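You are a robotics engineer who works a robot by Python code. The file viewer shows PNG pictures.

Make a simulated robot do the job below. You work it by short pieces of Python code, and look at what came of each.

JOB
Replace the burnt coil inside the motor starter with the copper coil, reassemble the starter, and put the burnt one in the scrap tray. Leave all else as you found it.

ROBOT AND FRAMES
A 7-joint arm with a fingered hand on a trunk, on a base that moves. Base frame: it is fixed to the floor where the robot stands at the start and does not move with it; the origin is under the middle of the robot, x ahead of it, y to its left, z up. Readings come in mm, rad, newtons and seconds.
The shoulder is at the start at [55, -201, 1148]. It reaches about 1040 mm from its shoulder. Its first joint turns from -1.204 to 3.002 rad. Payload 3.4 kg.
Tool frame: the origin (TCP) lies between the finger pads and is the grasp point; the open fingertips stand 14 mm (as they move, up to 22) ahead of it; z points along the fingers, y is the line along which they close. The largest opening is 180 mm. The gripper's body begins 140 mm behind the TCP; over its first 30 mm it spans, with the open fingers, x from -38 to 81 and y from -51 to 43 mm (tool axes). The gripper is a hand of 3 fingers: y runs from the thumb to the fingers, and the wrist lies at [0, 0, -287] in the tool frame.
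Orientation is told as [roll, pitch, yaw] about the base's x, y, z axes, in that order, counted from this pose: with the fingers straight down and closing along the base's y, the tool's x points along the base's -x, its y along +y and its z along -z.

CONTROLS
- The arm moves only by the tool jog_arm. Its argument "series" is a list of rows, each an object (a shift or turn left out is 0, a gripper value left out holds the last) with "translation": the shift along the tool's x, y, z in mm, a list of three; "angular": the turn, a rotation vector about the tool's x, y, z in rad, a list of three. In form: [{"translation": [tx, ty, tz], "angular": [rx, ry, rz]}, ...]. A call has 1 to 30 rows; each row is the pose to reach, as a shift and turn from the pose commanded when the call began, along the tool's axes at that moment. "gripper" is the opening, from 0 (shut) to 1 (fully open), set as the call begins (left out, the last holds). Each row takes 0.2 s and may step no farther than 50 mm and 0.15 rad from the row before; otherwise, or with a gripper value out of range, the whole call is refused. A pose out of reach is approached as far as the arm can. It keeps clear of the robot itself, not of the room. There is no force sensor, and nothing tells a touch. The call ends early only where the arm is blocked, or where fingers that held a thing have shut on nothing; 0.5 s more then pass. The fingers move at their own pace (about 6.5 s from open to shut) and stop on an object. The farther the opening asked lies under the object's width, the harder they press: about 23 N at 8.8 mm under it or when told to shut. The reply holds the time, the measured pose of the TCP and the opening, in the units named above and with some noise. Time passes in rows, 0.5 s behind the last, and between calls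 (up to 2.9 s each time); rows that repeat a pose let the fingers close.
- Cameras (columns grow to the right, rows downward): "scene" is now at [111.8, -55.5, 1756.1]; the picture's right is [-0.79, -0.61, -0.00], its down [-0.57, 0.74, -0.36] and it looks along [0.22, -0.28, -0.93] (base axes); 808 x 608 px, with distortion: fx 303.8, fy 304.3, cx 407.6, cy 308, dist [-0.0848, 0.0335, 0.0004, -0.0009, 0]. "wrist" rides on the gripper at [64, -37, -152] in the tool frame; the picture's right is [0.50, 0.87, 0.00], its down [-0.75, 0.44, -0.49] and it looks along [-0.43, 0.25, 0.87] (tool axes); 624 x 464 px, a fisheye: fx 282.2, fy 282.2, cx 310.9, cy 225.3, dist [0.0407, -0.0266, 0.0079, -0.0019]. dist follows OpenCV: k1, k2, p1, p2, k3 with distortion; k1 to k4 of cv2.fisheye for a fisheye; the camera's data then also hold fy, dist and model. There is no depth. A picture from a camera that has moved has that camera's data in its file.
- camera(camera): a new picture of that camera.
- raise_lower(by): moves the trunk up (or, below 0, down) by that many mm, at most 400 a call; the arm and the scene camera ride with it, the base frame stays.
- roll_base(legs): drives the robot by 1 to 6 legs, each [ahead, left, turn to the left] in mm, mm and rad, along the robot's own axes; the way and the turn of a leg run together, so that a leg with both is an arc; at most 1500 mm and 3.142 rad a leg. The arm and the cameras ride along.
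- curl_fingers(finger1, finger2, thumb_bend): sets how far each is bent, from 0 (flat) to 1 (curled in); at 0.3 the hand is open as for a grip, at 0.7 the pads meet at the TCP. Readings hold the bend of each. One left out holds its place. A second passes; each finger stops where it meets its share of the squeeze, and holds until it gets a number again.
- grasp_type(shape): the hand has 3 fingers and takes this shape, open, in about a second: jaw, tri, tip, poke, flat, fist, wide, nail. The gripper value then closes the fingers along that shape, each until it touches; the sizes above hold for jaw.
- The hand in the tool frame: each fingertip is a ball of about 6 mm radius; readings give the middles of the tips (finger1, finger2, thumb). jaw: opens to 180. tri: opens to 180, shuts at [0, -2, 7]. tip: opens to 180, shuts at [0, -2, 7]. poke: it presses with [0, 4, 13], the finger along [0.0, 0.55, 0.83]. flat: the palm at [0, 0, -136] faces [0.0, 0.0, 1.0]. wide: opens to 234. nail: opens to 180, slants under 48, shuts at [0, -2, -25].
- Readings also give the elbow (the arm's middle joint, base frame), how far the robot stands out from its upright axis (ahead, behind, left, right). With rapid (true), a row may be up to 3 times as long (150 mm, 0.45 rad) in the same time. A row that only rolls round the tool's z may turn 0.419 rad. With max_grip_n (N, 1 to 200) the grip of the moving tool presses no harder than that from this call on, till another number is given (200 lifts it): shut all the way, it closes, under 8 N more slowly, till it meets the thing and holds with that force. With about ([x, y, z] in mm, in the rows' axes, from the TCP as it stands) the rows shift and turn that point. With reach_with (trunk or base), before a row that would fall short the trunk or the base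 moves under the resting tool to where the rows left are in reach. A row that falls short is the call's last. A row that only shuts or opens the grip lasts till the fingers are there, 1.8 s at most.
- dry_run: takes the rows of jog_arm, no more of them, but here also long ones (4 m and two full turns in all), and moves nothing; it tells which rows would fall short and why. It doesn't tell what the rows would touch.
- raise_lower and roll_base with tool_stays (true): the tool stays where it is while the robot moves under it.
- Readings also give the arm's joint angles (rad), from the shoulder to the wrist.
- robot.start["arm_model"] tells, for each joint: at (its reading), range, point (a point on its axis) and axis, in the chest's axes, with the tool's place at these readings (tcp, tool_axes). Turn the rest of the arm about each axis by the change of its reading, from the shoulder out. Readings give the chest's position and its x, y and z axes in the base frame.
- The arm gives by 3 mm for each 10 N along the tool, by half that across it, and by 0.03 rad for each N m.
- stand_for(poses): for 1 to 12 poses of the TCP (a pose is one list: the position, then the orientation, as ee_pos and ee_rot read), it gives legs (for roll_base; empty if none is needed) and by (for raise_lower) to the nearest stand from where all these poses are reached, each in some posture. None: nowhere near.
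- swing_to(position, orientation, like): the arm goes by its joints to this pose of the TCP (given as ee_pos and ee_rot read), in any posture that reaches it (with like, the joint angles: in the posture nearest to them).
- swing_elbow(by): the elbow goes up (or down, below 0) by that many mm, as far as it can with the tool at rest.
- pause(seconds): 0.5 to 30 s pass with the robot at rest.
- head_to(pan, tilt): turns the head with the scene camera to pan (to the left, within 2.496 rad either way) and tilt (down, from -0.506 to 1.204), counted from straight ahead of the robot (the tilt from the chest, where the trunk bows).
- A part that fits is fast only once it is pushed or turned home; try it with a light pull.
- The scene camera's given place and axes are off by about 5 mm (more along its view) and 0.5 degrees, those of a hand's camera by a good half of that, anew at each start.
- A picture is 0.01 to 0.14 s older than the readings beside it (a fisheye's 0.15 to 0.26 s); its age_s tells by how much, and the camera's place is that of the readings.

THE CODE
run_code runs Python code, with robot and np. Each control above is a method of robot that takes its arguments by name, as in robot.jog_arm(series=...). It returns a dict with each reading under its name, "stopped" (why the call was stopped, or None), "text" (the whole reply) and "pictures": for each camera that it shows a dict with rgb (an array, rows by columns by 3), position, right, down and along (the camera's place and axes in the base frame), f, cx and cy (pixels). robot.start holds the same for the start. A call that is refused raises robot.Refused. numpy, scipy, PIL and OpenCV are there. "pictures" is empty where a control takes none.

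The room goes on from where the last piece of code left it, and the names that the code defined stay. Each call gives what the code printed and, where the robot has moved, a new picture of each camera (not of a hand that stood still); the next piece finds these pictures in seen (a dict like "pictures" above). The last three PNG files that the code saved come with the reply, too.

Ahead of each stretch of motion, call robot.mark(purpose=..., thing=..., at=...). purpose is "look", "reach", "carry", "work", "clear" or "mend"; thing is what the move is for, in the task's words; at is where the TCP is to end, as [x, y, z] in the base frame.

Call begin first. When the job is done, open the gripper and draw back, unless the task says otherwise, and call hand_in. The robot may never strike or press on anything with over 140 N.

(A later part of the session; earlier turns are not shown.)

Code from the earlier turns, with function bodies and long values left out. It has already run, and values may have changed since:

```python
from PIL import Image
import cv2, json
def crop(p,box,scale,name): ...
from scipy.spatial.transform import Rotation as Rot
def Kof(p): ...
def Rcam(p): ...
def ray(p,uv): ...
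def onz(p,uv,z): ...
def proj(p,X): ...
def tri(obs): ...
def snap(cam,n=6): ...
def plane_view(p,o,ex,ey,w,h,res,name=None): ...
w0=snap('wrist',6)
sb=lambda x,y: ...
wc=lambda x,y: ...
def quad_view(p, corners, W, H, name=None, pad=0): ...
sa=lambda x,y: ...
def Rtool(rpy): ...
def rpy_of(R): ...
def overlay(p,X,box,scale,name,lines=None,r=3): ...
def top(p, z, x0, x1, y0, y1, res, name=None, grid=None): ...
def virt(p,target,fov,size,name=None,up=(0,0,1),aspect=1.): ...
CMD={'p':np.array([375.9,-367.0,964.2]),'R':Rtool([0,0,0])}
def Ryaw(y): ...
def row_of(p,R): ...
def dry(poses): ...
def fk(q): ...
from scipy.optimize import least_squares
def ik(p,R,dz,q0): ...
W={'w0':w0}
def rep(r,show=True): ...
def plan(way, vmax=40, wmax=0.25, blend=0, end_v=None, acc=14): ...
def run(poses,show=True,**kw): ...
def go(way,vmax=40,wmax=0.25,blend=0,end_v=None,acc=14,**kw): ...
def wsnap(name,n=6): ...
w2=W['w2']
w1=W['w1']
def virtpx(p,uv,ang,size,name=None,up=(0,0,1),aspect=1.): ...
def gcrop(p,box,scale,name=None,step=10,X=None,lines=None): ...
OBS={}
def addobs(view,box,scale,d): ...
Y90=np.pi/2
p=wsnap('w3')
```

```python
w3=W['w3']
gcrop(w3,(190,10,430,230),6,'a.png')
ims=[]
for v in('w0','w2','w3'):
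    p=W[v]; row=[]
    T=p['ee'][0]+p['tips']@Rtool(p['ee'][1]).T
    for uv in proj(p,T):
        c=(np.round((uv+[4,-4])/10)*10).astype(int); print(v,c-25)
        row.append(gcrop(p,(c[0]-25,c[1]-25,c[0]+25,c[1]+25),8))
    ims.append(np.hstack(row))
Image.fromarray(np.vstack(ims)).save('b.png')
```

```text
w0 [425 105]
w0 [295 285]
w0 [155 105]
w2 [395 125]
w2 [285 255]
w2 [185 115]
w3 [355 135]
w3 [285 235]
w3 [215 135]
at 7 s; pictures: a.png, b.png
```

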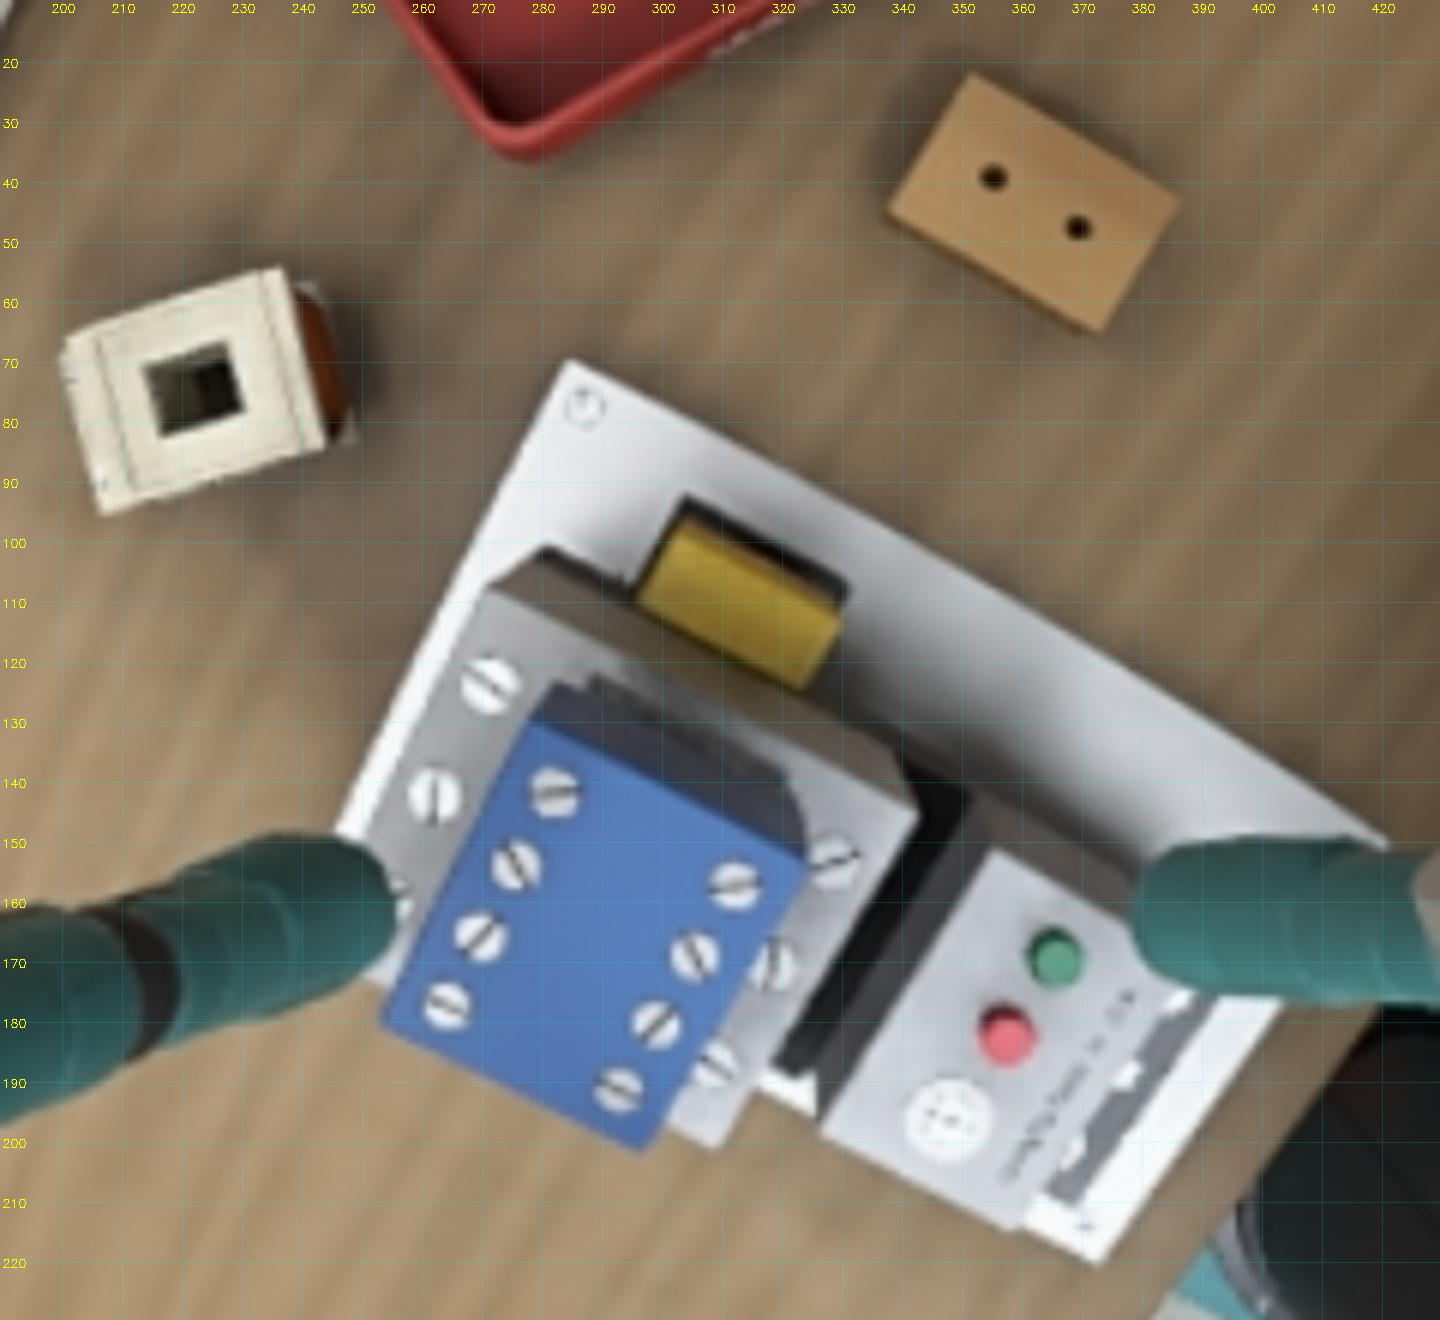

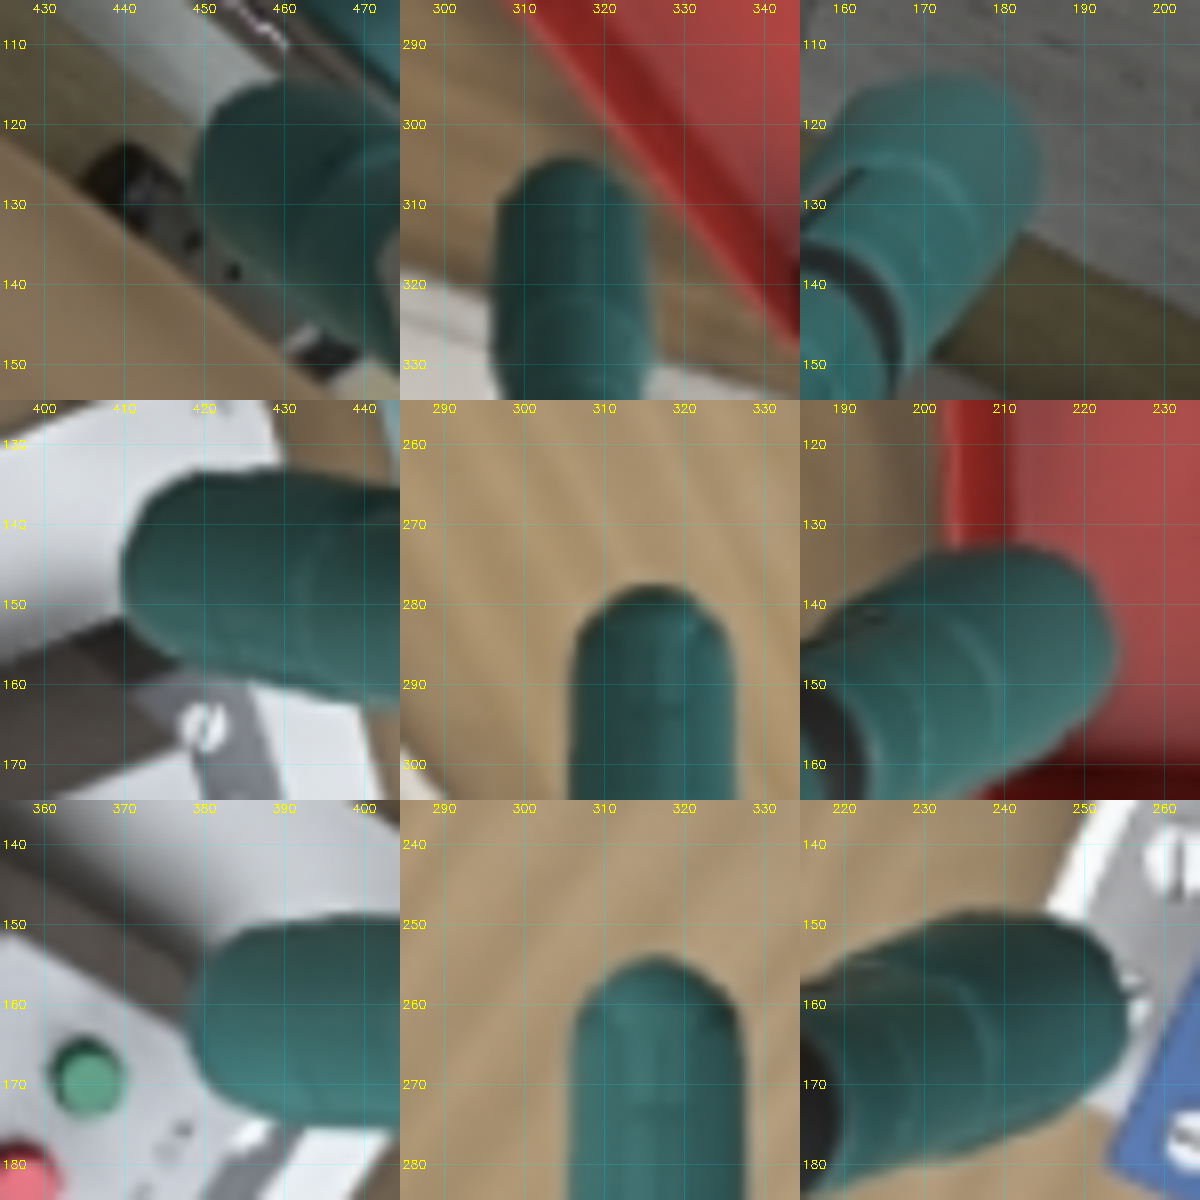

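```python
addobs('w3',(190,10),6,dict(hole1=(993,177),hole2=(1078,228),plBR=(567,358),plFL=(1098,1265),covBR=(485,587),covFR=(920,815),covFL=(713,1151),
  bluBR=(532,714),bluFR=(808,863),bluFL=(642,1157),bluBL=(376,1022),relBR=(993,847),relFL=(1010,1232),relBL=(819,1130),coilC=(193,390),
  yelFL=(803,690),yelBL=(637,598),blubFR=(786,800),blubBR=(554,681),wbFL=(1099,333),wbBL=(886,210),wbBR=(970,70),wbFR=(1182,201),
  c1=(281,266),c2=(326,447),c3=(103,516),c4=(63,338)))
del OBS['blubFR']['w3']
TIPOBS={'w0':[(461,127),(315.6,313.7),(172.2,126.2)],'w2':[(422,145.7),(316,287.8),(211.3,145.2)],'w3':[(390.7,162.3),(316.5,264.8),(242.8,161.3)]}
for k,p in W.items():
    p.setdefault('raw',(np.array(p['position']),Rcam(p)))
MR0=np.mean([Rtool(p['ee'][1]).T@p['raw'][1] for p in W.values()],0); u,s,vt=np.linalg.svd(MR0); MR0=u@vt
MP0=np.array([64.,-37,-152])
MOUNT={'p':MP0.copy(),'R':MR0.copy(),'tip':np.array([1.5,-.5])}
def setpose(p,pos,R): p['position']=np.array(pos); p['right'],p['down'],p['along']=R.T.copy()
KF=np.array(w0['dist'])
def fproj(c):
    r=np.hypot(c[:,0],c[:,1]); th=np.arctan2(r,c[:,2]); t2=th*th; td=th*(1+t2*(KF[0]+t2*(KF[1]+t2*(KF[2]+t2*KF[3]))))
    s=282.2*td/np.maximum(r,1e-9); return np.c_[c[:,0]*s+310.9,c[:,1]*s+225.3]
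LM={}
DIRS=np.array([[.866025,.5,0],[-.866025,.5,0],[0,-1,0]])
from scipy.sparse import lil_matrix
def BA(views,verbose=True):
    names=[k for k,o in OBS.items() if sum(v in views for v in o)>=2]
    X0=np.array([LM[k] if k in LM else tri([(W[v],uv) for v,uv in OBS[k].items() if v in views])[0] for k in names])
    nv=len(views)
    idx=[np.array([i for i,k in enumerate(names) if v in OBS[k]],int) for v in views]
    uvs=[np.array([OBS[names[i]][v] for i in ii]).reshape(-1,2) for v,ii in zip(views,idx)]
    sg=[np.array([0.2 if names[i].startswith('_') else 0.35 for i in ii]) for ii in idx]
    x0=np.r_[MOUNT['p']-MP0,Rot.from_matrix(MOUNT['R']@MR0.T).as_rotvec()*200,MOUNT['tip'],np.concatenate([np.r_[W[v]['position']-W[v]['raw'][0],200*Rot.from_matrix(Rcam(W[v])@W[v]['raw'][1].T).as_rotvec()] for v in views]),X0.ravel()]
    def unpack(x):
        mp=MP0+x[:3]; mR=Rot.from_rotvec(x[3:6]/200).as_matrix()@MR0
        cs=x[8:8+6*nv].reshape(-1,6); dR=Rot.from_rotvec(cs[:,3:]/200).as_matrix()
        return mp,mR,[(W[v]['raw'][0]+cs[i,:3],dR[i]@W[v]['raw'][1]) for i,v in enumerate(views)],x[8+6*nv:].reshape(-1,3)
    def f(x,split=False):
        mp,mR,cams,X=unpack(x); res=[x[:3]/2.5,x[3:6]/200/0.004,(x[6:8]-[1.5,-.5])/1.0]; pix=[]
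        for i,v in enumerate(views):
            c,R=cams[i]; p=W[v]
            Rt=R@mR.T; t=c-Rt@mp
            Rm=p['raw'][1]@MR0.T; E=Rt@Rm.T
            res+=[(t-p['ee'][0])/0.9,(t+Rt@MP0-p['raw'][0])/0.9,np.array([E[2,1],E[0,2],E[1,0]])/0.002]
            e=(fproj((X[idx[i]]-c)@R)-uvs[i]); pix.append(e); e=e/sg[i][:,None]
            n=np.linalg.norm(e,axis=1,keepdims=True)+1e-9; e=e*np.sqrt(4*np.log1p(n*n/4))/n
            res.append(e.ravel())
            if v in TIPOBS:
                T=p['tips']+DIRS*x[6]+[0,0,x[7]]
                res.append(((fproj((T-mp)@mR)-np.array(TIPOBS[v]))/0.8).ravel())
        return pix if split else np.concatenate(res)
    s=least_squares(f,x0,method='lm',max_nfev=30*len(x0))
    mp,mR,cams,X=unpack(s.x); MOUNT.update(p=mp,R=mR,tip=s.x[6:8])
    for k,x in zip(names,X): LM[k]=x
    pix=f(s.x,True)
    for i,v in enumerate(views):
        setpose(W[v],*cams[i]); t,Rt=toolpose(W[v])
        if verbose: print(v,'tcp',t,rpy_of(Rt),'ee-',W[v]['ee'][0]-t,'cam-',W[v]['raw'][0]-t-Rt@MP0,'n',len(pix[i]),'med px',np.round(np.median(np.linalg.norm(pix[i],axis=1)),2))
    sd=np.sqrt(np.diag(np.linalg.pinv(s.jac.T@s.jac)))[:8]
    print('mount',s.x[:3],s.x[3:6]/200,'tip',s.x[6:8],'sd',sd,'cost',s.cost)
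def toolpose(p):
    Rt=Rcam(p)@MOUNT['R'].T; return p['position']-Rt@MOUNT['p'],Rt
BA(['w0','w1','w2','w3'])
for k,x in LM.items(): print(k,x,[np.round(np.linalg.norm(proj(W[v],x)[0]-uv),1).item() for v,uv in OBS[k].items()])
```

```text
w0 tcp [ 374.556 -367.597  964.231] [-0.002  0.004  0.003] ee- [ 1.344  0.597 -0.031] cam- [-0.71  -0.66   0.557] n 22 med px 0.17
w1 tcp [ 374.074 -367.128 1084.74 ] [-0.005  0.     0.003] ee- [-0.174 -0.672 -0.14 ] cam- [0.775 0.662 0.36 ] n 31 med px 0.2
w2 tcp [ 440.529 -167.803 1010.844] [-0.001 -0.009  0.602] ee- [-0.929 -1.097  0.956] cam- [-0.713  0.624 -0.227] n 31 med px 0.2
w3 tcp [413.747 -80.771 978.436] [ 0.001 -0.006  1.564] ee- [ 0.553  0.371 -0.536] cam- [-0.145  0.176 -0.94 ] n 26 med px 0.2
mount [-5.453 -0.726  2.104] [0.006 0.005 0.003] tip [ 1.817 -0.819] sd [0.557 0.462 1.239 0.431 0.422 0.363 0.448 0.938] cost 63.59166541362453
hole1 [ 435.047 -197.838  833.16 ] [0.2, 0.1, 0.3, 0.3]
hole2 [ 418.888 -198.035  833.445] [0.2, 0.1, 0.1, 0.2]
plBR [ 481.924 -135.934  820.141] [0.4, 0.1, 0.1, 0.3]
plFR [ 305.345 -137.499  821.35 ] [0.1, 0.2, 0.0]
plFL [304.653 -33.894 823.114] [0.6, 0.2, 0.2]
covBR [ 469.171 -105.116  898.787] [0.2, 0.1, 0.1, 0.1]
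covFR [ 403.036 -106.411  899.895] [0.2, 0.1, 0.1, 0.2]
covFL [402.728 -48.256 899.976] [0.2, 0.4, 0.1]
bluBR [454.839 -99.105 930.047] [0.1, 0.2, 0.1, 0.1]
bluFR [417.325 -98.665 928.899] [0.6, 0.1, 0.4]
bluFL [416.982 -55.593 930.969] [0.3, 0.1, 0.2]
bluBL [454.656 -56.027 931.902] [0.3, 0.2, 0.1]
relBR [ 386.475 -104.786  879.904] [0.1, 0.0, 0.1]
relFR [ 348.37  -103.273  877.01 ] [0.2, 0.5]
relFL [348.403 -51.521 880.017] [0.1, 0.1, 0.1]
relBL [385.578 -51.687 880.738] [0.4, 0.2, 0.3]
coilC [ 532.848 -105.422  844.391] [0.2, 0.2, 0.3, 0.7]
yelFL [ 422.489 -110.021  872.915] [0.3, 0.4, 0.2, 0.2]
yelBL [ 450.515 -110.159  872.73 ] [1.1, 0.2, 0.3, 0.0]
blubFR [417.701 -98.907 901.296] [0.2, 0.4, 0.2]
blubBR [454.886 -98.588 901.014] [0.4, 0.1, 0.2, 0.1]
covbFR [ 403.216 -105.832  854.411] [0.1, 0.3, 0.2]
covbBR [ 468.959 -105.408  852.587] [0.2, 0.5, 0.0]
wbFL [ 406.797 -184.476  833.846] [0.2, 0.2, 0.1, 0.1]
wbBL [ 447.022 -183.719  832.763] [0.3, 0.2, 0.2, 0.3]
wbBR [ 447.044 -211.318  833.063] [0.2, 0.3, 0.5, 1.1]
wbFR [ 406.791 -211.938  833.489] [0.1, 0.1, 0.3, 0.2]
c1 [ 528.937 -129.61   842.153] [0.1, 0.1, 0.2, 0.3]
c2 [ 507.429 -105.958  844.806] [0.6, 0.1, 0.2, 0.1]
c3 [537.608 -79.696 844.943] [1.1, 0.2, 0.6, 0.3]
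c4 [ 558.067 -105.075  844.296] [0.4, 0.2, 0.3, 1.2]
at 7 s; pictures: none, as the robot has not moved
```

```python
import time
def gray(p):
    if 'g' not in p: p['g']=cv2.cvtColor(p['rgb'],cv2.COLOR_RGB2GRAY).astype(np.float32)
    return p['g']
def wproj(p,X): return fproj((np.asarray(X,float).reshape(-1,3)-p['position'])@np.array([p['right'],p['down'],p['along']]).T)
def basis(n):
    a=np.cross(n,[0,1,0.]);a/=np.linalg.norm(a);return a,np.cross(n,a)
def patch(p,X,n,step,h):
    a,b=basis(n); u,v=np.meshgrid(np.arange(-h,h+1)*step,np.arange(-h,h+1)*step)
    uv=wproj(p,X+u.reshape(-1,1)*a+v.reshape(-1,1)*b).astype(np.float32)
    ok=uv[:,0].min()>1 and uv[:,0].max()<622 and uv[:,1].min()>1 and uv[:,1].max()<462 and np.hypot(uv[:,0]-311,uv[:,1]-225).max()<312
    return cv2.remap(gray(p),uv[:,0].reshape(u.shape),uv[:,1].reshape(u.shape),cv2.INTER_CUBIC),ok
def track(ref,X,n,step,p,srch=10,h=16):
    T,ok=patch(ref,X,n,step,h); I,ok2=patch(p,X,n,step,h+srch)
    if not(ok and ok2): return None,0
    T=cv2.GaussianBlur(T,(0,0),1.2);I=cv2.GaussianBlur(I,(0,0),1.2)
    m=cv2.matchTemplate(I,T,cv2.TM_CCOEFF_NORMED); j,i=np.unravel_index(m.argmax(),m.shape)
    if i in(0,2*srch) or j in(0,2*srch): return None,0
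    y,x=np.mgrid[-1:2,-1:2]; x=x.ravel();y=y.ravel()
    c=np.linalg.lstsq(np.c_[x*x,x*y,y*y,x,y,np.ones(9)],m[j-1:j+2,i-1:i+2].ravel(),rcond=None)[0]
    H=np.array([[2*c[0],c[1]],[c[1],2*c[2]]]); ev=np.linalg.eigvalsh(H)
    if ev.max()>-0.003: return None,0
    d=-np.linalg.solve(H,c[3:5]); 
    if abs(d).max()>1.2: return None,0
    a,b=basis(n)
    return wproj(p,X+(i+d[0]-srch)*step*a+(j+d[1]-srch)*step*b)[0],m[j,i]
def onplane(p,uv,X,n):
    d=ray(p,uv)[0]; return p['position']+d*((X-p['position'])@n)/(d@n)
# poster plane
pp=[tri([(w0,(288.3,317.2)),(w1,(292,268.7)),(w2,(161,128))]),tri([(w0,(468,368)),(w1,(451.5,329))]),tri([(w1,(290,402)),(w2,(46.5,288))]),tri([(w1,(353,364)),(w2,(161.5,296)),(w0,(359.5,424.5))]),tri([(w1,(386.5,341)),(w2,(224,298)),(w3,(97,99)),(w0,(398.5,395))])]
for q in pp: print(q)
PP=np.array([q[0] for q in pp]); PO=PP.mean(0); PN=np.linalg.svd(PP-PO)[2][2]; PN*=np.sign(PN[2]); print(PO,PN)
AUTO={}
def fingermask(p):
    r=p['rgb'].astype(int); m=((r[...,1]-r[...,0]>8)&(r[...,2]-r[...,0]>3)&(r[...,1]-r[...,2]>-8)).astype(np.uint8)
    m=cv2.morphologyEx(m,cv2.MORPH_OPEN,np.ones((11,11)))
    cv2.fillPoly(m,[np.array([[80,170],[140,170],[160,330],[215,464],[110,464],[80,300]]),np.array([[550,170],[485,170],[480,330],[430,464],[535,464],[555,300]]),np.array([[303,320],[330,320],[342,464],[297,464]])],1)
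    return cv2.dilate(m,np.ones((21,21)))>0
def seed_poster(v):
    p=W[v]; cs=cv2.goodFeaturesToTrack(gray(p),400,0.02,14,mask=(~fingermask(p)).astype(np.uint8),blockSize=9)[:,0]
    for uv in cs:
        X=onplane(p,uv,PO,PN)
        if (X-p['position'])@ray(p,uv)[0]<0 or not(-255<X[1]<135 and 832<X[2]<1010): continue
        if any(np.linalg.norm(X-a['X'])<32 for a in AUTO.values()): continue
        k='_%d'%len(AUTO); AUTO[k]=dict(ref=v,uv=uv,X=X,n=PN,step=0.75); OBS[k]={v:tuple(uv)}
def track_all(v,srch=10,thr=.93):
    p=W[v]; fm=fingermask(p); n=0
    for k,a in AUTO.items():
        if a['ref']==v or a.get('dead'): continue
        X=onplane(W[a['ref']],a['uv'],LM.get(k,a['X']),a['n'])
        OBS[k].pop(v,None)
        uv,s=track(W[a['ref']],X,a['n'],a['step'],p,srch,a.get('h',16))
        if s>thr and not fm[int(uv[1]),int(uv[0])]: OBS[k][v]=tuple(uv); n+=1
    return n
for v in('w3','w2','w1'): seed_poster(v)
print(len(AUTO),[track_all(v) for v in W])
t=time.time();BA(list(W));print(time.time()-t)
Q=np.array([LM[k] for k in AUTO if k in LM and len(OBS[k])>2]); PO=Q.mean(0); PN=np.linalg.svd(Q-PO)[2][2]; PN*=np.sign(PN[2]); print(PO,PN,(Q-PO)@PN)
for k,x in LM.items():
    if k[0]!='_': print(k,x)
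```

```text
(array([ 612.215, -275.266,  819.652]), [0.51, 1.17, 1.08])
(array([597.75 , 158.672, 815.753]), [0.46, 0.46])
(array([ 721.537, -211.073, 1020.393]), [0.37, 0.37])
(array([ 673.244, -110.341,  939.069]), [0.5, 0.66, 0.91])
(array([639.979, -42.27 , 885.865]), [2.23, 1.16, 1.51, 1.99])
[648.945 -96.056 896.147] [-0.875 -0.026  0.484]
26 [8, 11, 11, 0]
w0 tcp [ 374.636 -367.513  964.342] [-0.003  0.004  0.004] ee- [ 1.264  0.513 -0.142] cam- [-0.879 -0.786  0.399] n 30 med px 0.14
w1 tcp [ 373.93  -367.201 1084.994] [-0.005 -0.     0.004] ee- [-0.03  -0.599 -0.394] cam- [0.976 0.87  0.162] n 44 med px 0.13
w2 tcp [ 440.579 -167.575 1010.423] [-0.001 -0.008  0.604] ee- [-0.979 -1.325  1.377] cam- [-1.062  0.445  0.152] n 44 med px 0.18
w3 tcp [413.796 -80.825 978.476] [-0.    -0.006  1.56 ] ee- [ 0.504  0.425 -0.576] cam- [ 0.206  0.458 -0.978] n 35 med px 0.16
mount [-5.529 -0.207  2.172] [0.008 0.006 0.003] tip [ 1.724 -0.831] sd [0.516 0.392 1.238 0.337 0.372 0.359 0.445 0.938] cost 76.96187429098322
0.39426136016845703
[646.894   9.245 897.145] [-0.856 -0.017  0.518] [-0.161  0.745 -0.316 -0.692 -0.089 -0.606  0.082 -0.576  0.558  1.055]
hole1 [ 435.087 -197.966  832.45 ]
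hole2 [ 418.911 -198.132  832.677]
plBR [ 482.135 -136.013  819.129]
plFR [ 305.301 -137.734  820.488]
plFL [304.262 -32.694 820.337]
covBR [ 469.271 -105.068  897.888]
covFR [ 403.018 -106.225  898.876]
covFL [402.715 -47.537 898.24 ]
bluBR [454.855 -99.006 929.195]
bluFR [417.268 -98.505 928.045]
bluFL [416.964 -55.046 929.615]
bluBL [454.825 -55.557 930.575]
relBR [ 386.412 -104.503  878.597]
relFR [ 348.274 -103.229  875.951]
relFL [348.156 -50.716 878.052]
relBL [385.517 -50.959 878.899]
coilC [ 533.106 -105.375  843.364]
yelFL [ 422.547 -109.88   871.814]
yelBL [ 450.678 -110.114  871.672]
blubFR [417.706 -98.727 900.273]
blubBR [454.971 -98.482 900.033]
covbFR [ 403.213 -105.783  853.349]
covbBR [ 469.07  -105.204  851.374]
wbFL [ 406.816 -184.527  832.968]
wbBL [ 447.075 -183.849  832.02 ]
wbBR [ 447.122 -211.472  832.425]
wbFR [ 406.784 -212.031  832.743]
c1 [ 529.138 -129.775  841.408]
c2 [ 507.768 -106.032  843.749]
c3 [538.098 -79.745 843.967]
c4 [ 558.505 -104.639  842.818]
at 7 s; pictures: none, as the robot has not moved
```

```python
ZN=np.array([0,0,1.])
def add_auto(v,uv,z,step=0.6,h=14):
    X=onz(W[v],uv,z); k='_%d'%len(AUTO); AUTO[k]=dict(ref=v,uv=np.array(uv),X=X,n=ZN,step=step,h=h); OBS[k]={v:tuple(uv)}; return k
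for k in('hole1','hole2','plBR','plFL'): add_auto('w3',OBS[k]['w3'],LM[k][2])
add_auto('w2',OBS['plFR']['w2'],LM['plFR'][2])
for uv in[(365.6,169.3),(357.5,182.3),(347.7,196.3)]: add_auto('w3',uv,880,0.45,14)
print([track_all(v,srch=14,thr=.9) for v in W]); BA(list(W))
def bend(r): return float(0.3+(96-r)/225.)
def curl(rf,rt,rf2=None):
    kw={}
    if rf is not None: kw.update(finger1=bend(rf),finger2=bend(rf if rf2 is None else rf2))
    if rt is not None: kw['thumb_bend']=bend(rt)
    return rep(robot.curl_fingers(**kw))
def locate(v,show=True):
    p=W[v]; p.setdefault('raw',(np.array(p['position']),Rcam(p)))
    Rm=p['raw'][1]@MR0.T; tm=(p['ee'][0]+p['raw'][0]-Rm@MP0)/2
    def cam(x):
        Rt=Rot.from_rotvec(x[3:]/200).as_matrix()@Rm; return tm+x[:3]+Rt@MOUNT['p'],Rt@MOUNT['R']
    x=np.zeros(6); setpose(p,*cam(x))
    for it in range(2):
        track_all(v,srch=12 if it==0 else 5,thr=.9)
        ks=[k for k in OBS if v in OBS[k] and k in LM]
        if not ks: print('no landmarks'); break
        X=np.array([LM[k] for k in ks]); uv=np.array([OBS[k][v] for k in ks])
        def f(x):
            c,R=cam(x); e=(fproj((X-c)@R)-uv)/0.25; n=np.linalg.norm(e,axis=1,keepdims=True)+1e-9
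            return np.r_[x[:3]/0.65,x[3:]/200/0.002,(e*np.sqrt(4*np.log1p(n*n/4))/n).ravel()]
        x=least_squares(f,x).x; setpose(p,*cam(x))
    t,Rt=toolpose(p)
    if show: print(v,'vision tcp',t,rpy_of(Rt),'-cmd',t-p['cmd'][0],Rot.from_matrix(Rt@p['cmd'][1].T).as_rotvec(),'-read',x[:3],'n',len(ks),'px',np.round(np.linalg.norm(wproj(p,X)-uv,axis=1),1) if ks else '')
    return t,Rt
ERR={'p':np.zeros(3),'r':np.zeros(3)}
def look(v,upd=True):
    p=wsnap(v); t,Rt=locate(v)
    if upd: ERR['p']=t-CMD['p']; ERR['r']=Rot.from_matrix(Rt@CMD['R'].T).as_rotvec()
    return p
def aim(p,yaw,rot=True):
    R=Ryaw(yaw) if np.isscalar(yaw) else yaw
    return (np.array(p,float)-ERR['p'],Rot.from_rotvec(-ERR['r']).as_matrix()@R if rot else R)
ERR['p']=np.array([-0.2,2.2,3.0]); ERR['r']=np.array([0,-0.006,-0.002])
YS=Y90+0.008
robot.mark(purpose='reach',thing='blue block on the motor starter',at=[417.2,-77,925])
curl(27,49)
go([aim([417.2,-77,960],YS),aim([417.2,-77,925],YS)],blend=10,vmax=20,end_v=8)
p=look('w4')
gcrop(p,(190,90,430,290),5,'a.png');
```

```text
[11, 16, 18, 0]
w0 tcp [ 374.636 -367.532  964.317] [-0.003  0.004  0.004] ee- [ 1.264  0.532 -0.117] cam- [-0.873 -0.762  0.428] n 33 med px 0.13
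w1 tcp [ 373.928 -367.205 1084.909] [-0.005 -0.001  0.004] ee- [-0.028 -0.595 -0.309] cam- [0.998 0.849 0.249] n 49 med px 0.13
w2 tcp [ 440.62  -167.618 1010.441] [-0.001 -0.008  0.604] ee- [-1.02  -1.282  1.359] cam- [-1.149  0.511  0.134] n 52 med px 0.15
w3 tcp [413.755 -80.763 978.567] [ 0.    -0.006  1.56 ] ee- [ 0.545  0.363 -0.667] cam- [ 0.263  0.385 -1.078] n 42 med px 0.14
mount [-5.631 -0.284  2.213] [0.008 0.006 0.003] tip [ 1.699 -0.836] sd [0.505 0.389 1.236 0.333 0.36  0.358 0.443 0.938] cost 80.23108079116494
t 8.3 stopped: None | cmd [414. -83. 975.] [0.    0.    1.571] | ee [414.1, -80.1, 977.8] [0.002, -0.006, 1.571]
   open 55.8 bend [0.6, 0.6, 0.5] tips [[25.2, 15.1, 7.1], [-25.2, 15.8, 6.8], [-0.4, -50.6, 6.8]] q [1.363, 0.688, -1.297, 1.986, -1.684, 1.752, 1.262] trunk [-377.0, 166.0]
t 10.1 stopped: None | cmd [417.4 -79.2 922. ] [ 0.006 -0.     1.581] | ee [417.0, -77.3, 925.0] [0.005, -0.008, 1.581]
   open 55.5 bend [0.6, 0.6, 0.5] tips [[25.2, 15.1, 7.1], [-25.2, 14.3, 7.6], [-0.4, -50.6, 6.8]] q [1.285, 0.686, -1.344, 1.962, -1.78, 1.681, 1.23] trunk [-377.0, 166.0]
w4 vision tcp [415.821 -74.584 923.611] [ 0.005 -0.008  1.585] -cmd [-1.579  4.616  1.611] [ 0.008 -0.001  0.004] -read [-0.869  2.343 -1.154] n 11 px [0.1 0.2 0.2 0.1 0.3 0.2 0.3 0.1 0.  0.2 0.3]
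at 10 s; pictures: scene, wrist, a.png
```

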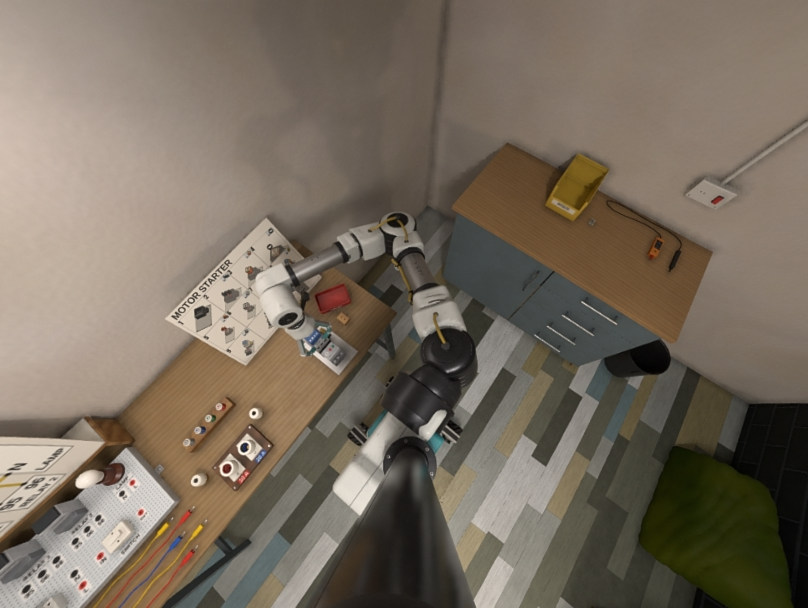

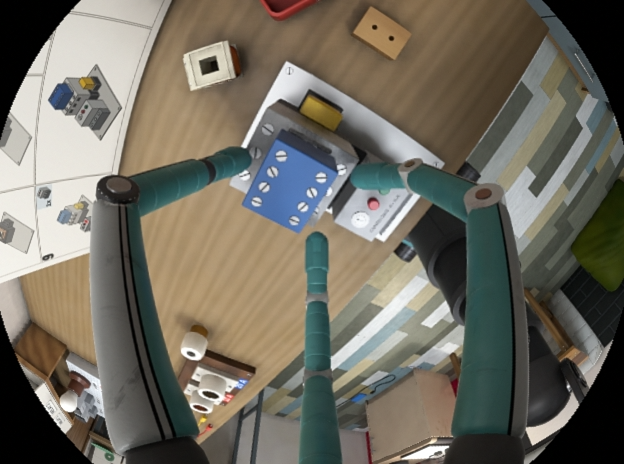

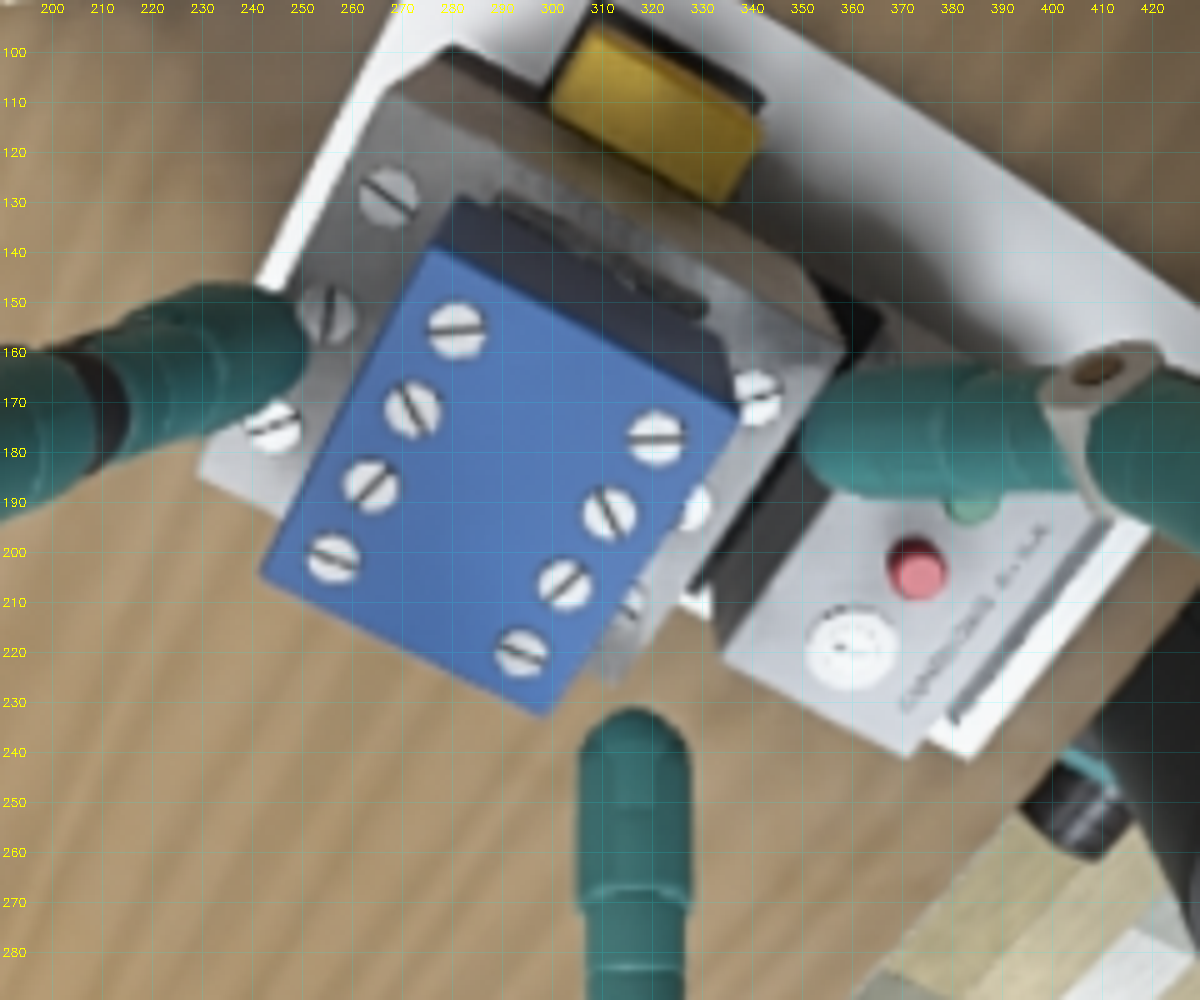

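```python
addobs('w4',(190,90),5,dict(covBR=(386,90),covFR=(848,346),covFL=(613,690),covBL=(196,476),bluBR=(431,245),bluFR=(740,417),bluFL=(546,720),bluBL=(257,575),relFL=(906,759),relBL=(722,659),yelFL=(724,206),yelBL=(549,103),blubBR=(460,194)))
TIPOBS['w4']=[(362.6,176.5),(316.6,242.4),(238.5,159.3)]
Q=np.array([LM[k] for k in AUTO if k in LM and len(OBS[k])>2 and AUTO[k]['n'][2]<.9]); PO=Q.mean(0); PN=np.linalg.svd(Q-PO)[2][2]; PN*=np.sign(PN[2])
for k,a in AUTO.items():
    if a['n'][2]<.9: a['n']=PN; a['X']=onplane(W[a['ref']],a['uv'],PO,PN)
seed_poster('w4')
for uv in [(281.3,155.8),(256.2,201.3),(321,177.2),(294,220.2)]: AUTO[add_auto('w4',uv,931,0.4,14)]['part']='blue'
print([track_all(v,srch=10,thr=.9) for v in W]); BA(list(W))
for k,x in LM.items():
    if k[0]!='_': print(k,x,[np.round(np.linalg.norm(proj(W[v],x)[0]-uv),1).item() for v,uv in OBS[k].items()])
t,Rt=toolpose(W['w4'])
for k in('bluBR','bluFR','bluFL','bluBL'): print(k,(LM[k]-t)@Rt)
im=overlay(W['w4'],np.array([LM[k] for k in AUTO if k in LM and 'w4' in OBS[k]]),(0,0,624,464),2,'a.png')
```

```text
[12, 15, 22, 3, 11]
w0 tcp [ 374.742 -367.462  964.578] [-0.002  0.003  0.004] ee- [ 1.158  0.462 -0.378] cam- [-0.829 -0.779  0.243] n 34 med px 0.12
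w1 tcp [ 374.096 -367.09  1084.687] [-0.005 -0.001  0.004] ee- [-0.196 -0.71  -0.087] cam- [0.851 0.699 0.473] n 48 med px 0.12
w2 tcp [ 440.707 -168.248 1010.663] [-0.001 -0.007  0.603] ee- [-1.107 -0.652  1.137] cam- [-1.155  1.011 -0.128] n 58 med px 0.13
w3 tcp [414.137 -81.575 978.917] [-0.001 -0.005  1.558] ee- [ 0.163  1.175 -1.017] cam- [ 0.107  1.045 -1.546] n 45 med px 0.12
w4 tcp [416.003 -75.777 924.17 ] [ 0.003 -0.01   1.583] ee- [ 0.997 -1.523  0.83 ] cam- [ 0.011 -0.727  0.473] n 28 med px 0.08
mount [-5.734 -0.211  2.621] [0.007 0.005 0.003] tip [ 1.51  -0.884] sd [0.426 0.316 1.158 0.279 0.297 0.337 0.339 0.935] cost 97.58485838631873
hole1 [ 435.017 -198.455  834.028] [0.0, 0.1, 0.2, 0.1]
hole2 [ 418.923 -198.599  834.213] [0.0, 0.1, 0.1, 0.1]
plBR [ 481.861 -136.909  821.002] [0.4, 0.2, 0.0, 0.2]
plFR [ 305.915 -138.305  821.847] [0.1, 0.2, 0.0]
plFL [304.91  -33.528 821.508] [0.2, 0.1, 0.1]
covBR [ 469.179 -106.07   899.186] [0.2, 0.2, 0.1, 0.0, 0.1]
covFR [ 403.345 -107.127  899.92 ] [0.1, 0.1, 0.1, 0.5, 0.3]
covFL [403.094 -48.177 898.798] [0.4, 0.4, 0.1, 0.2]
bluBR [454.98  -99.467 929.832] [0.2, 0.2, 0.0, 0.6, 0.3]
bluFR [417.468 -99.17  928.692] [0.5, 0.1, 0.4, 0.0]
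bluFL [417.222 -56.137 930.408] [0.2, 0.0, 0.3, 0.2]
bluBL [454.996 -56.607 931.261] [0.6, 0.1, 0.2, 0.1]
relBR [ 386.69  -105.219  879.604] [0.1, 0.1, 0.0]
relFR [ 348.715 -103.946  876.984] [0.2, 0.5]
relFL [348.62  -51.393 878.73 ] [0.2, 0.1, 0.0, 0.1]
relBL [385.883 -52.082 880.066] [0.4, 0.2, 0.3, 0.2]
coilC [ 532.519 -106.562  845.277] [0.1, 0.2, 0.2, 0.1]
yelFL [ 422.52  -110.945  873.477] [0.4, 0.4, 0.3, 0.2, 0.4]
yelBL [ 450.693 -111.109  873.103] [1.3, 0.1, 0.1, 0.1, 0.1]
blubFR [417.846 -99.66  901.471] [0.2, 0.3, 0.2]
blubBR [455.022 -99.468 901.233] [0.4, 0.2, 0.2, 0.2, 0.1]
covbFR [ 403.418 -106.653  854.778] [0.1, 0.3, 0.1]
covbBR [ 468.902 -106.232  853.032] [0.3, 0.5, 0.1]
wbFL [ 406.903 -185.034  834.475] [0.1, 0.1, 0.2, 0.2]
wbBL [ 446.964 -184.421  833.628] [0.2, 0.2, 0.2, 0.2]
wbBR [ 446.988 -211.932  834.037] [0.3, 0.3, 0.5, 0.9]
wbFR [ 406.825 -212.421  834.255] [0.3, 0.0, 0.2, 0.1]
c1 [ 528.568 -130.795  843.268] [0.2, 0.0, 0.2, 0.1]
c2 [ 507.376 -107.145  845.55 ] [0.3, 0.2, 0.4, 0.3]
c3 [537.482 -81.152 845.987] [1.0, 0.4, 0.4, 0.3]
c4 [ 557.711 -105.903  844.823] [0.4, 0.2, 0.3, 0.3]
covBL [468.471 -49.424 901.501] [0.1, 0.0]
bluBR [ 24.12  -38.66   -6.016]
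bluFR [23.365 -1.158 -4.752]
bluFL [-19.683  -1.446  -6.051]
bluBL [-18.748 -39.209  -7.031]
at 10 s; pictures: a.png
```

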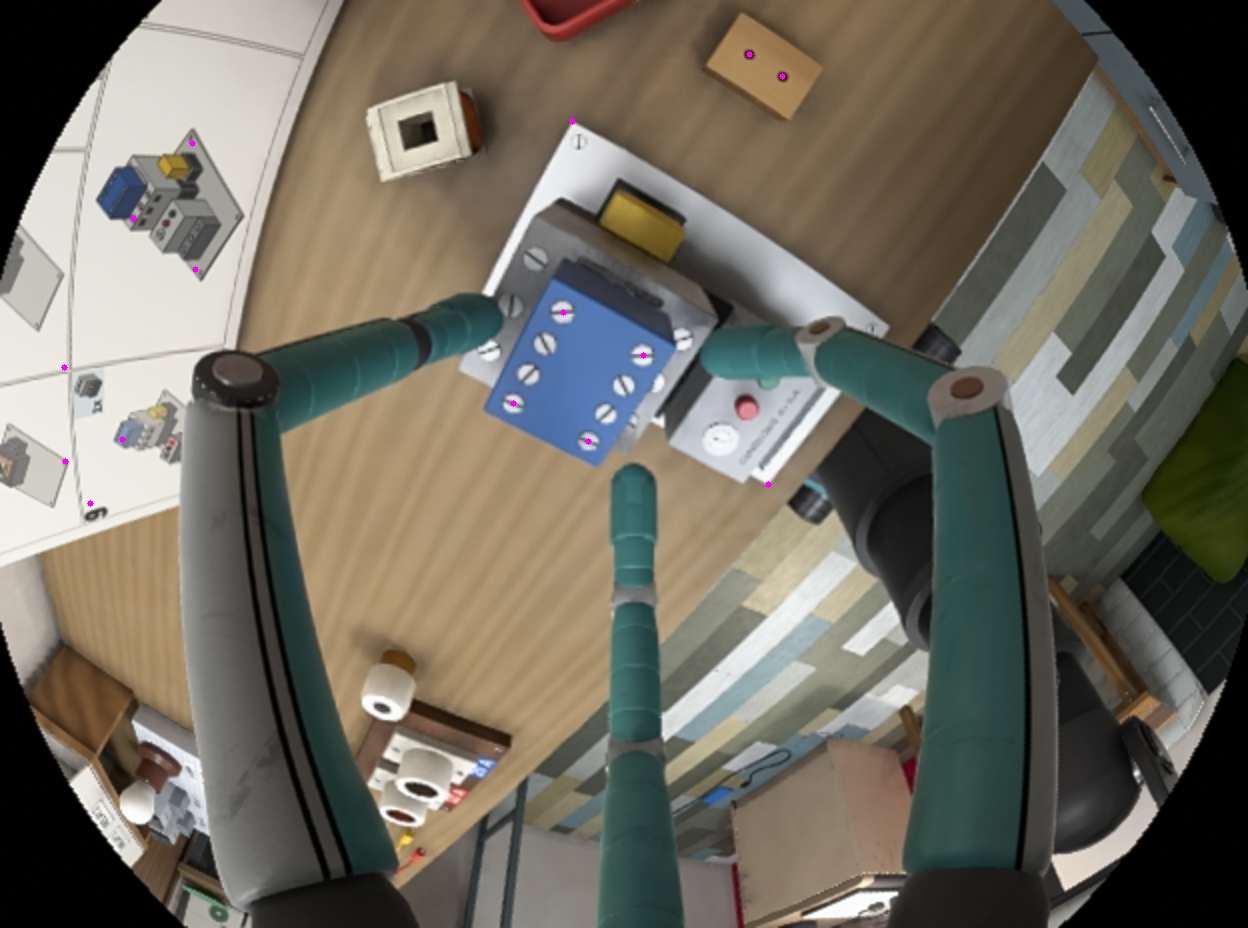

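```python
def seterr(v):
    t,Rt=toolpose(W[v]); ERR['p']=t-W[v]['cmd'][0]; ERR['r']=Rot.from_matrix(Rt@W[v]['cmd'][1].T).as_rotvec(); print('ERR',ERR)
seterr('w4')
robot.mark(purpose='reach',thing='blue block on the motor starter',at=[418,-77.9,924.5])
run([aim([418,-77.9,924.5],YS)])
curl(6,34)
p=look('w5')
gcrop(p,(190,90,430,290),5,'a.png');
```

```text
ERR {'p': array([-1.397,  3.423,  2.17 ]), 'r': array([ 0.01 , -0.003,  0.002])}
t 10.6 stopped: None | cmd [419.397 -81.323 922.33 ] [0.003 0.01  1.576] | ee [418.6, -79.3, 924.5] [0.004, 0.001, 1.578]
   open 55.5 bend [0.6, 0.6, 0.5] tips [[25.2, 15.1, 7.1], [-25.2, 14.3, 7.6], [-0.4, -50.6, 6.8]] q [1.29, 0.681, -1.347, 1.953, -1.78, 1.689, 1.227] trunk [-377.0, 166.0]
t 12.0 stopped: None | cmd [419.397 -81.323 922.33 ] [0.003 0.01  1.576] | ee [418.4, -79.6, 924.3] [0.004, 0.003, 1.578]
   open 30.7 bend [0.69, 0.69, 0.55] tips [[5.9, 4.8, 7.9], [-5.6, 4.1, 8.3], [0.5, -40.6, 8.0]] q [1.29, 0.682, -1.347, 1.957, -1.78, 1.689, 1.227] trunk [-377.0, 166.0]
w5 vision tcp [419.157 -78.172 924.059] [0.002 0.001 1.583] -cmd [-0.24   3.152  1.73 ] [ 0.008 -0.001  0.007] -read [ 1.54   0.746 -0.252] n 17 px [0.  0.1 0.1 0.1 0.1 0.1 0.1 0.1 0.  0.  0.1 0.2 0.6 0.1 0.1 0.2 0.2]
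at 12 s; pictures: scene, wrist, a.png
```

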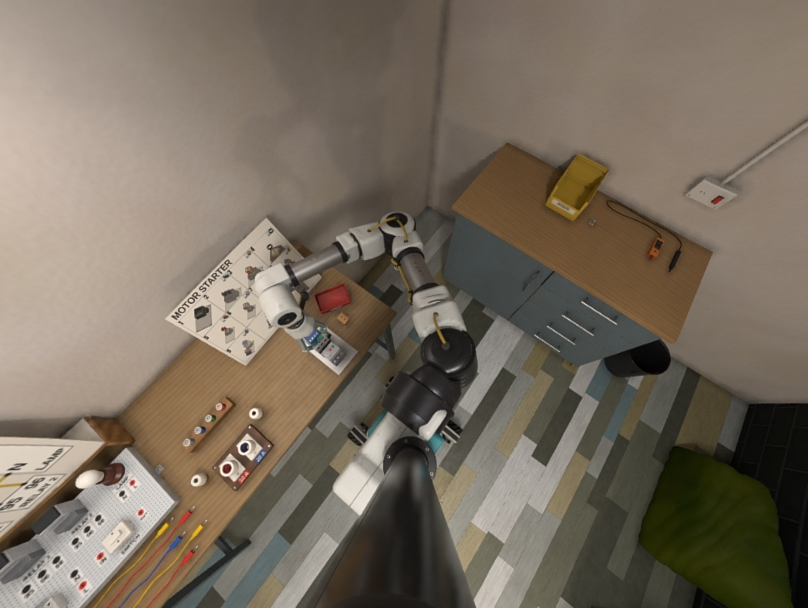

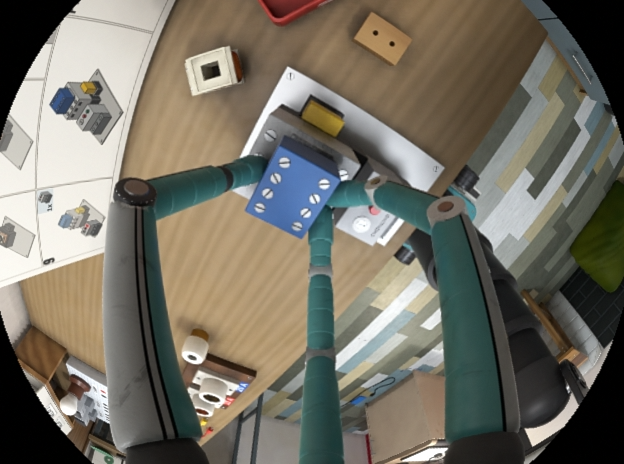

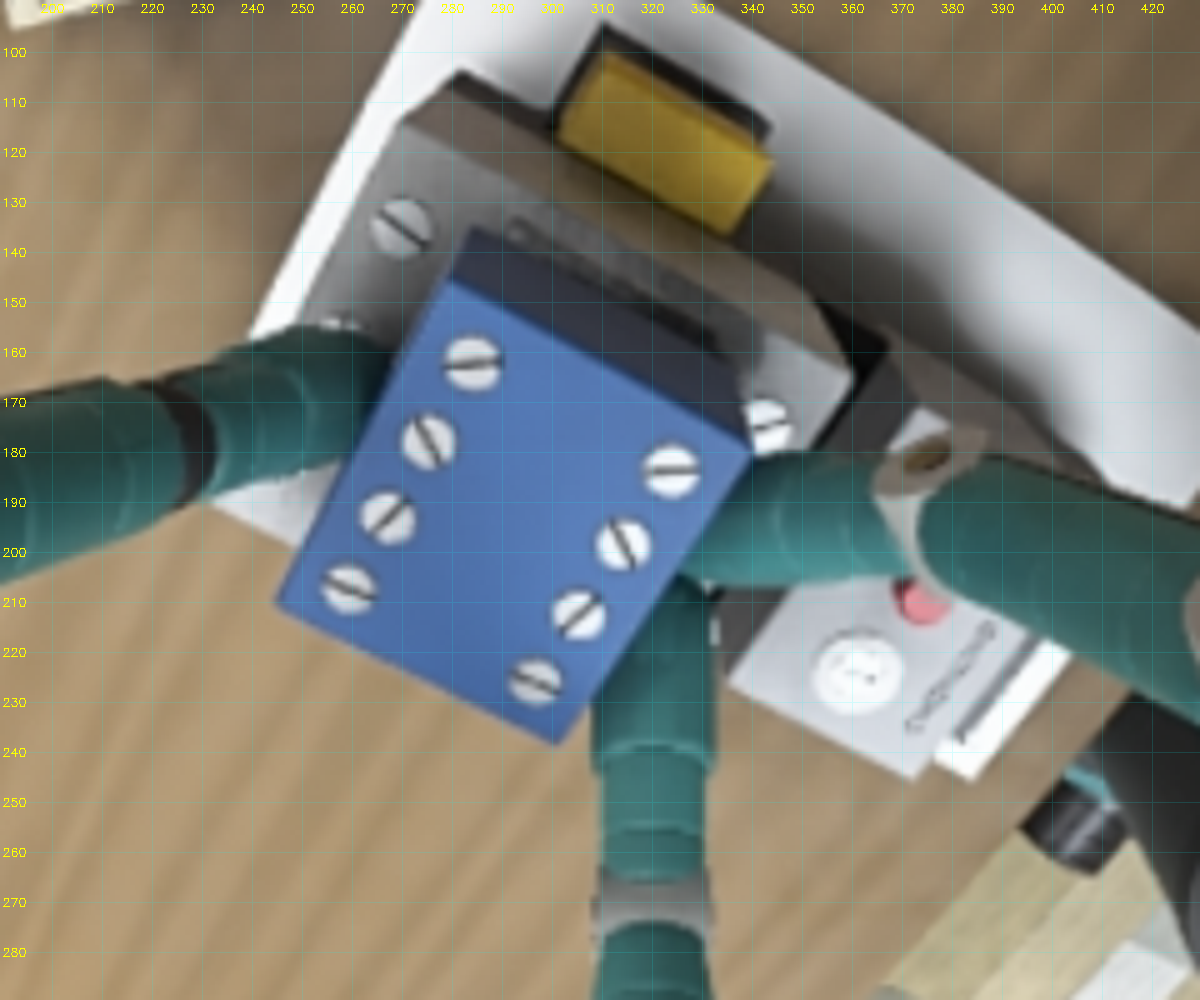

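```python
def kill(part):
    for a in AUTO.values():
        if a.get('part')==part: a['dead']=True
kill('blue')
SEAT={'blue':(CMD['p'].copy(),CMD['R'].copy())}
def vert(dzs,**kw):
    p0=CMD['p'].copy(); return run([(p0+[0,0,d],CMD['R']) for d in dzs],**kw)
robot.mark(purpose='work',thing='blue block on the motor starter',at=[418,-77.9,950])
vert([2,4,7,10,14,19,25])
p=look('w6')
gcrop(p,(190,90,430,290),5,'a.png');
```

```text
t 14.5 stopped: None | cmd [419.397 -81.323 947.33 ] [0.003 0.01  1.576] | ee [418.7, -79.0, 949.5] [0.006, 0.002, 1.58]
   open 30.7 bend [0.7, 0.7, 0.55] tips [[6.7, 3.3, 7.8], [-5.6, 4.1, 8.3], [0.5, -40.6, 8.0]] q [1.335, 0.679, -1.337, 1.958, -1.731, 1.717, 1.237] trunk [-377.0, 166.0]
w6 vision tcp [418.483 -77.601 949.944] [0.005 0.002 1.583] -cmd [-0.914  3.722  2.614] [0.008 0.002 0.007] -read [-0.348  1.433  0.568] n 13 px [0.  0.  0.1 0.1 0.  0.1 0.1 0.2 0.1 0.1 0.1 0.3 0.5]
at 15 s; pictures: scene, wrist, a.png
```

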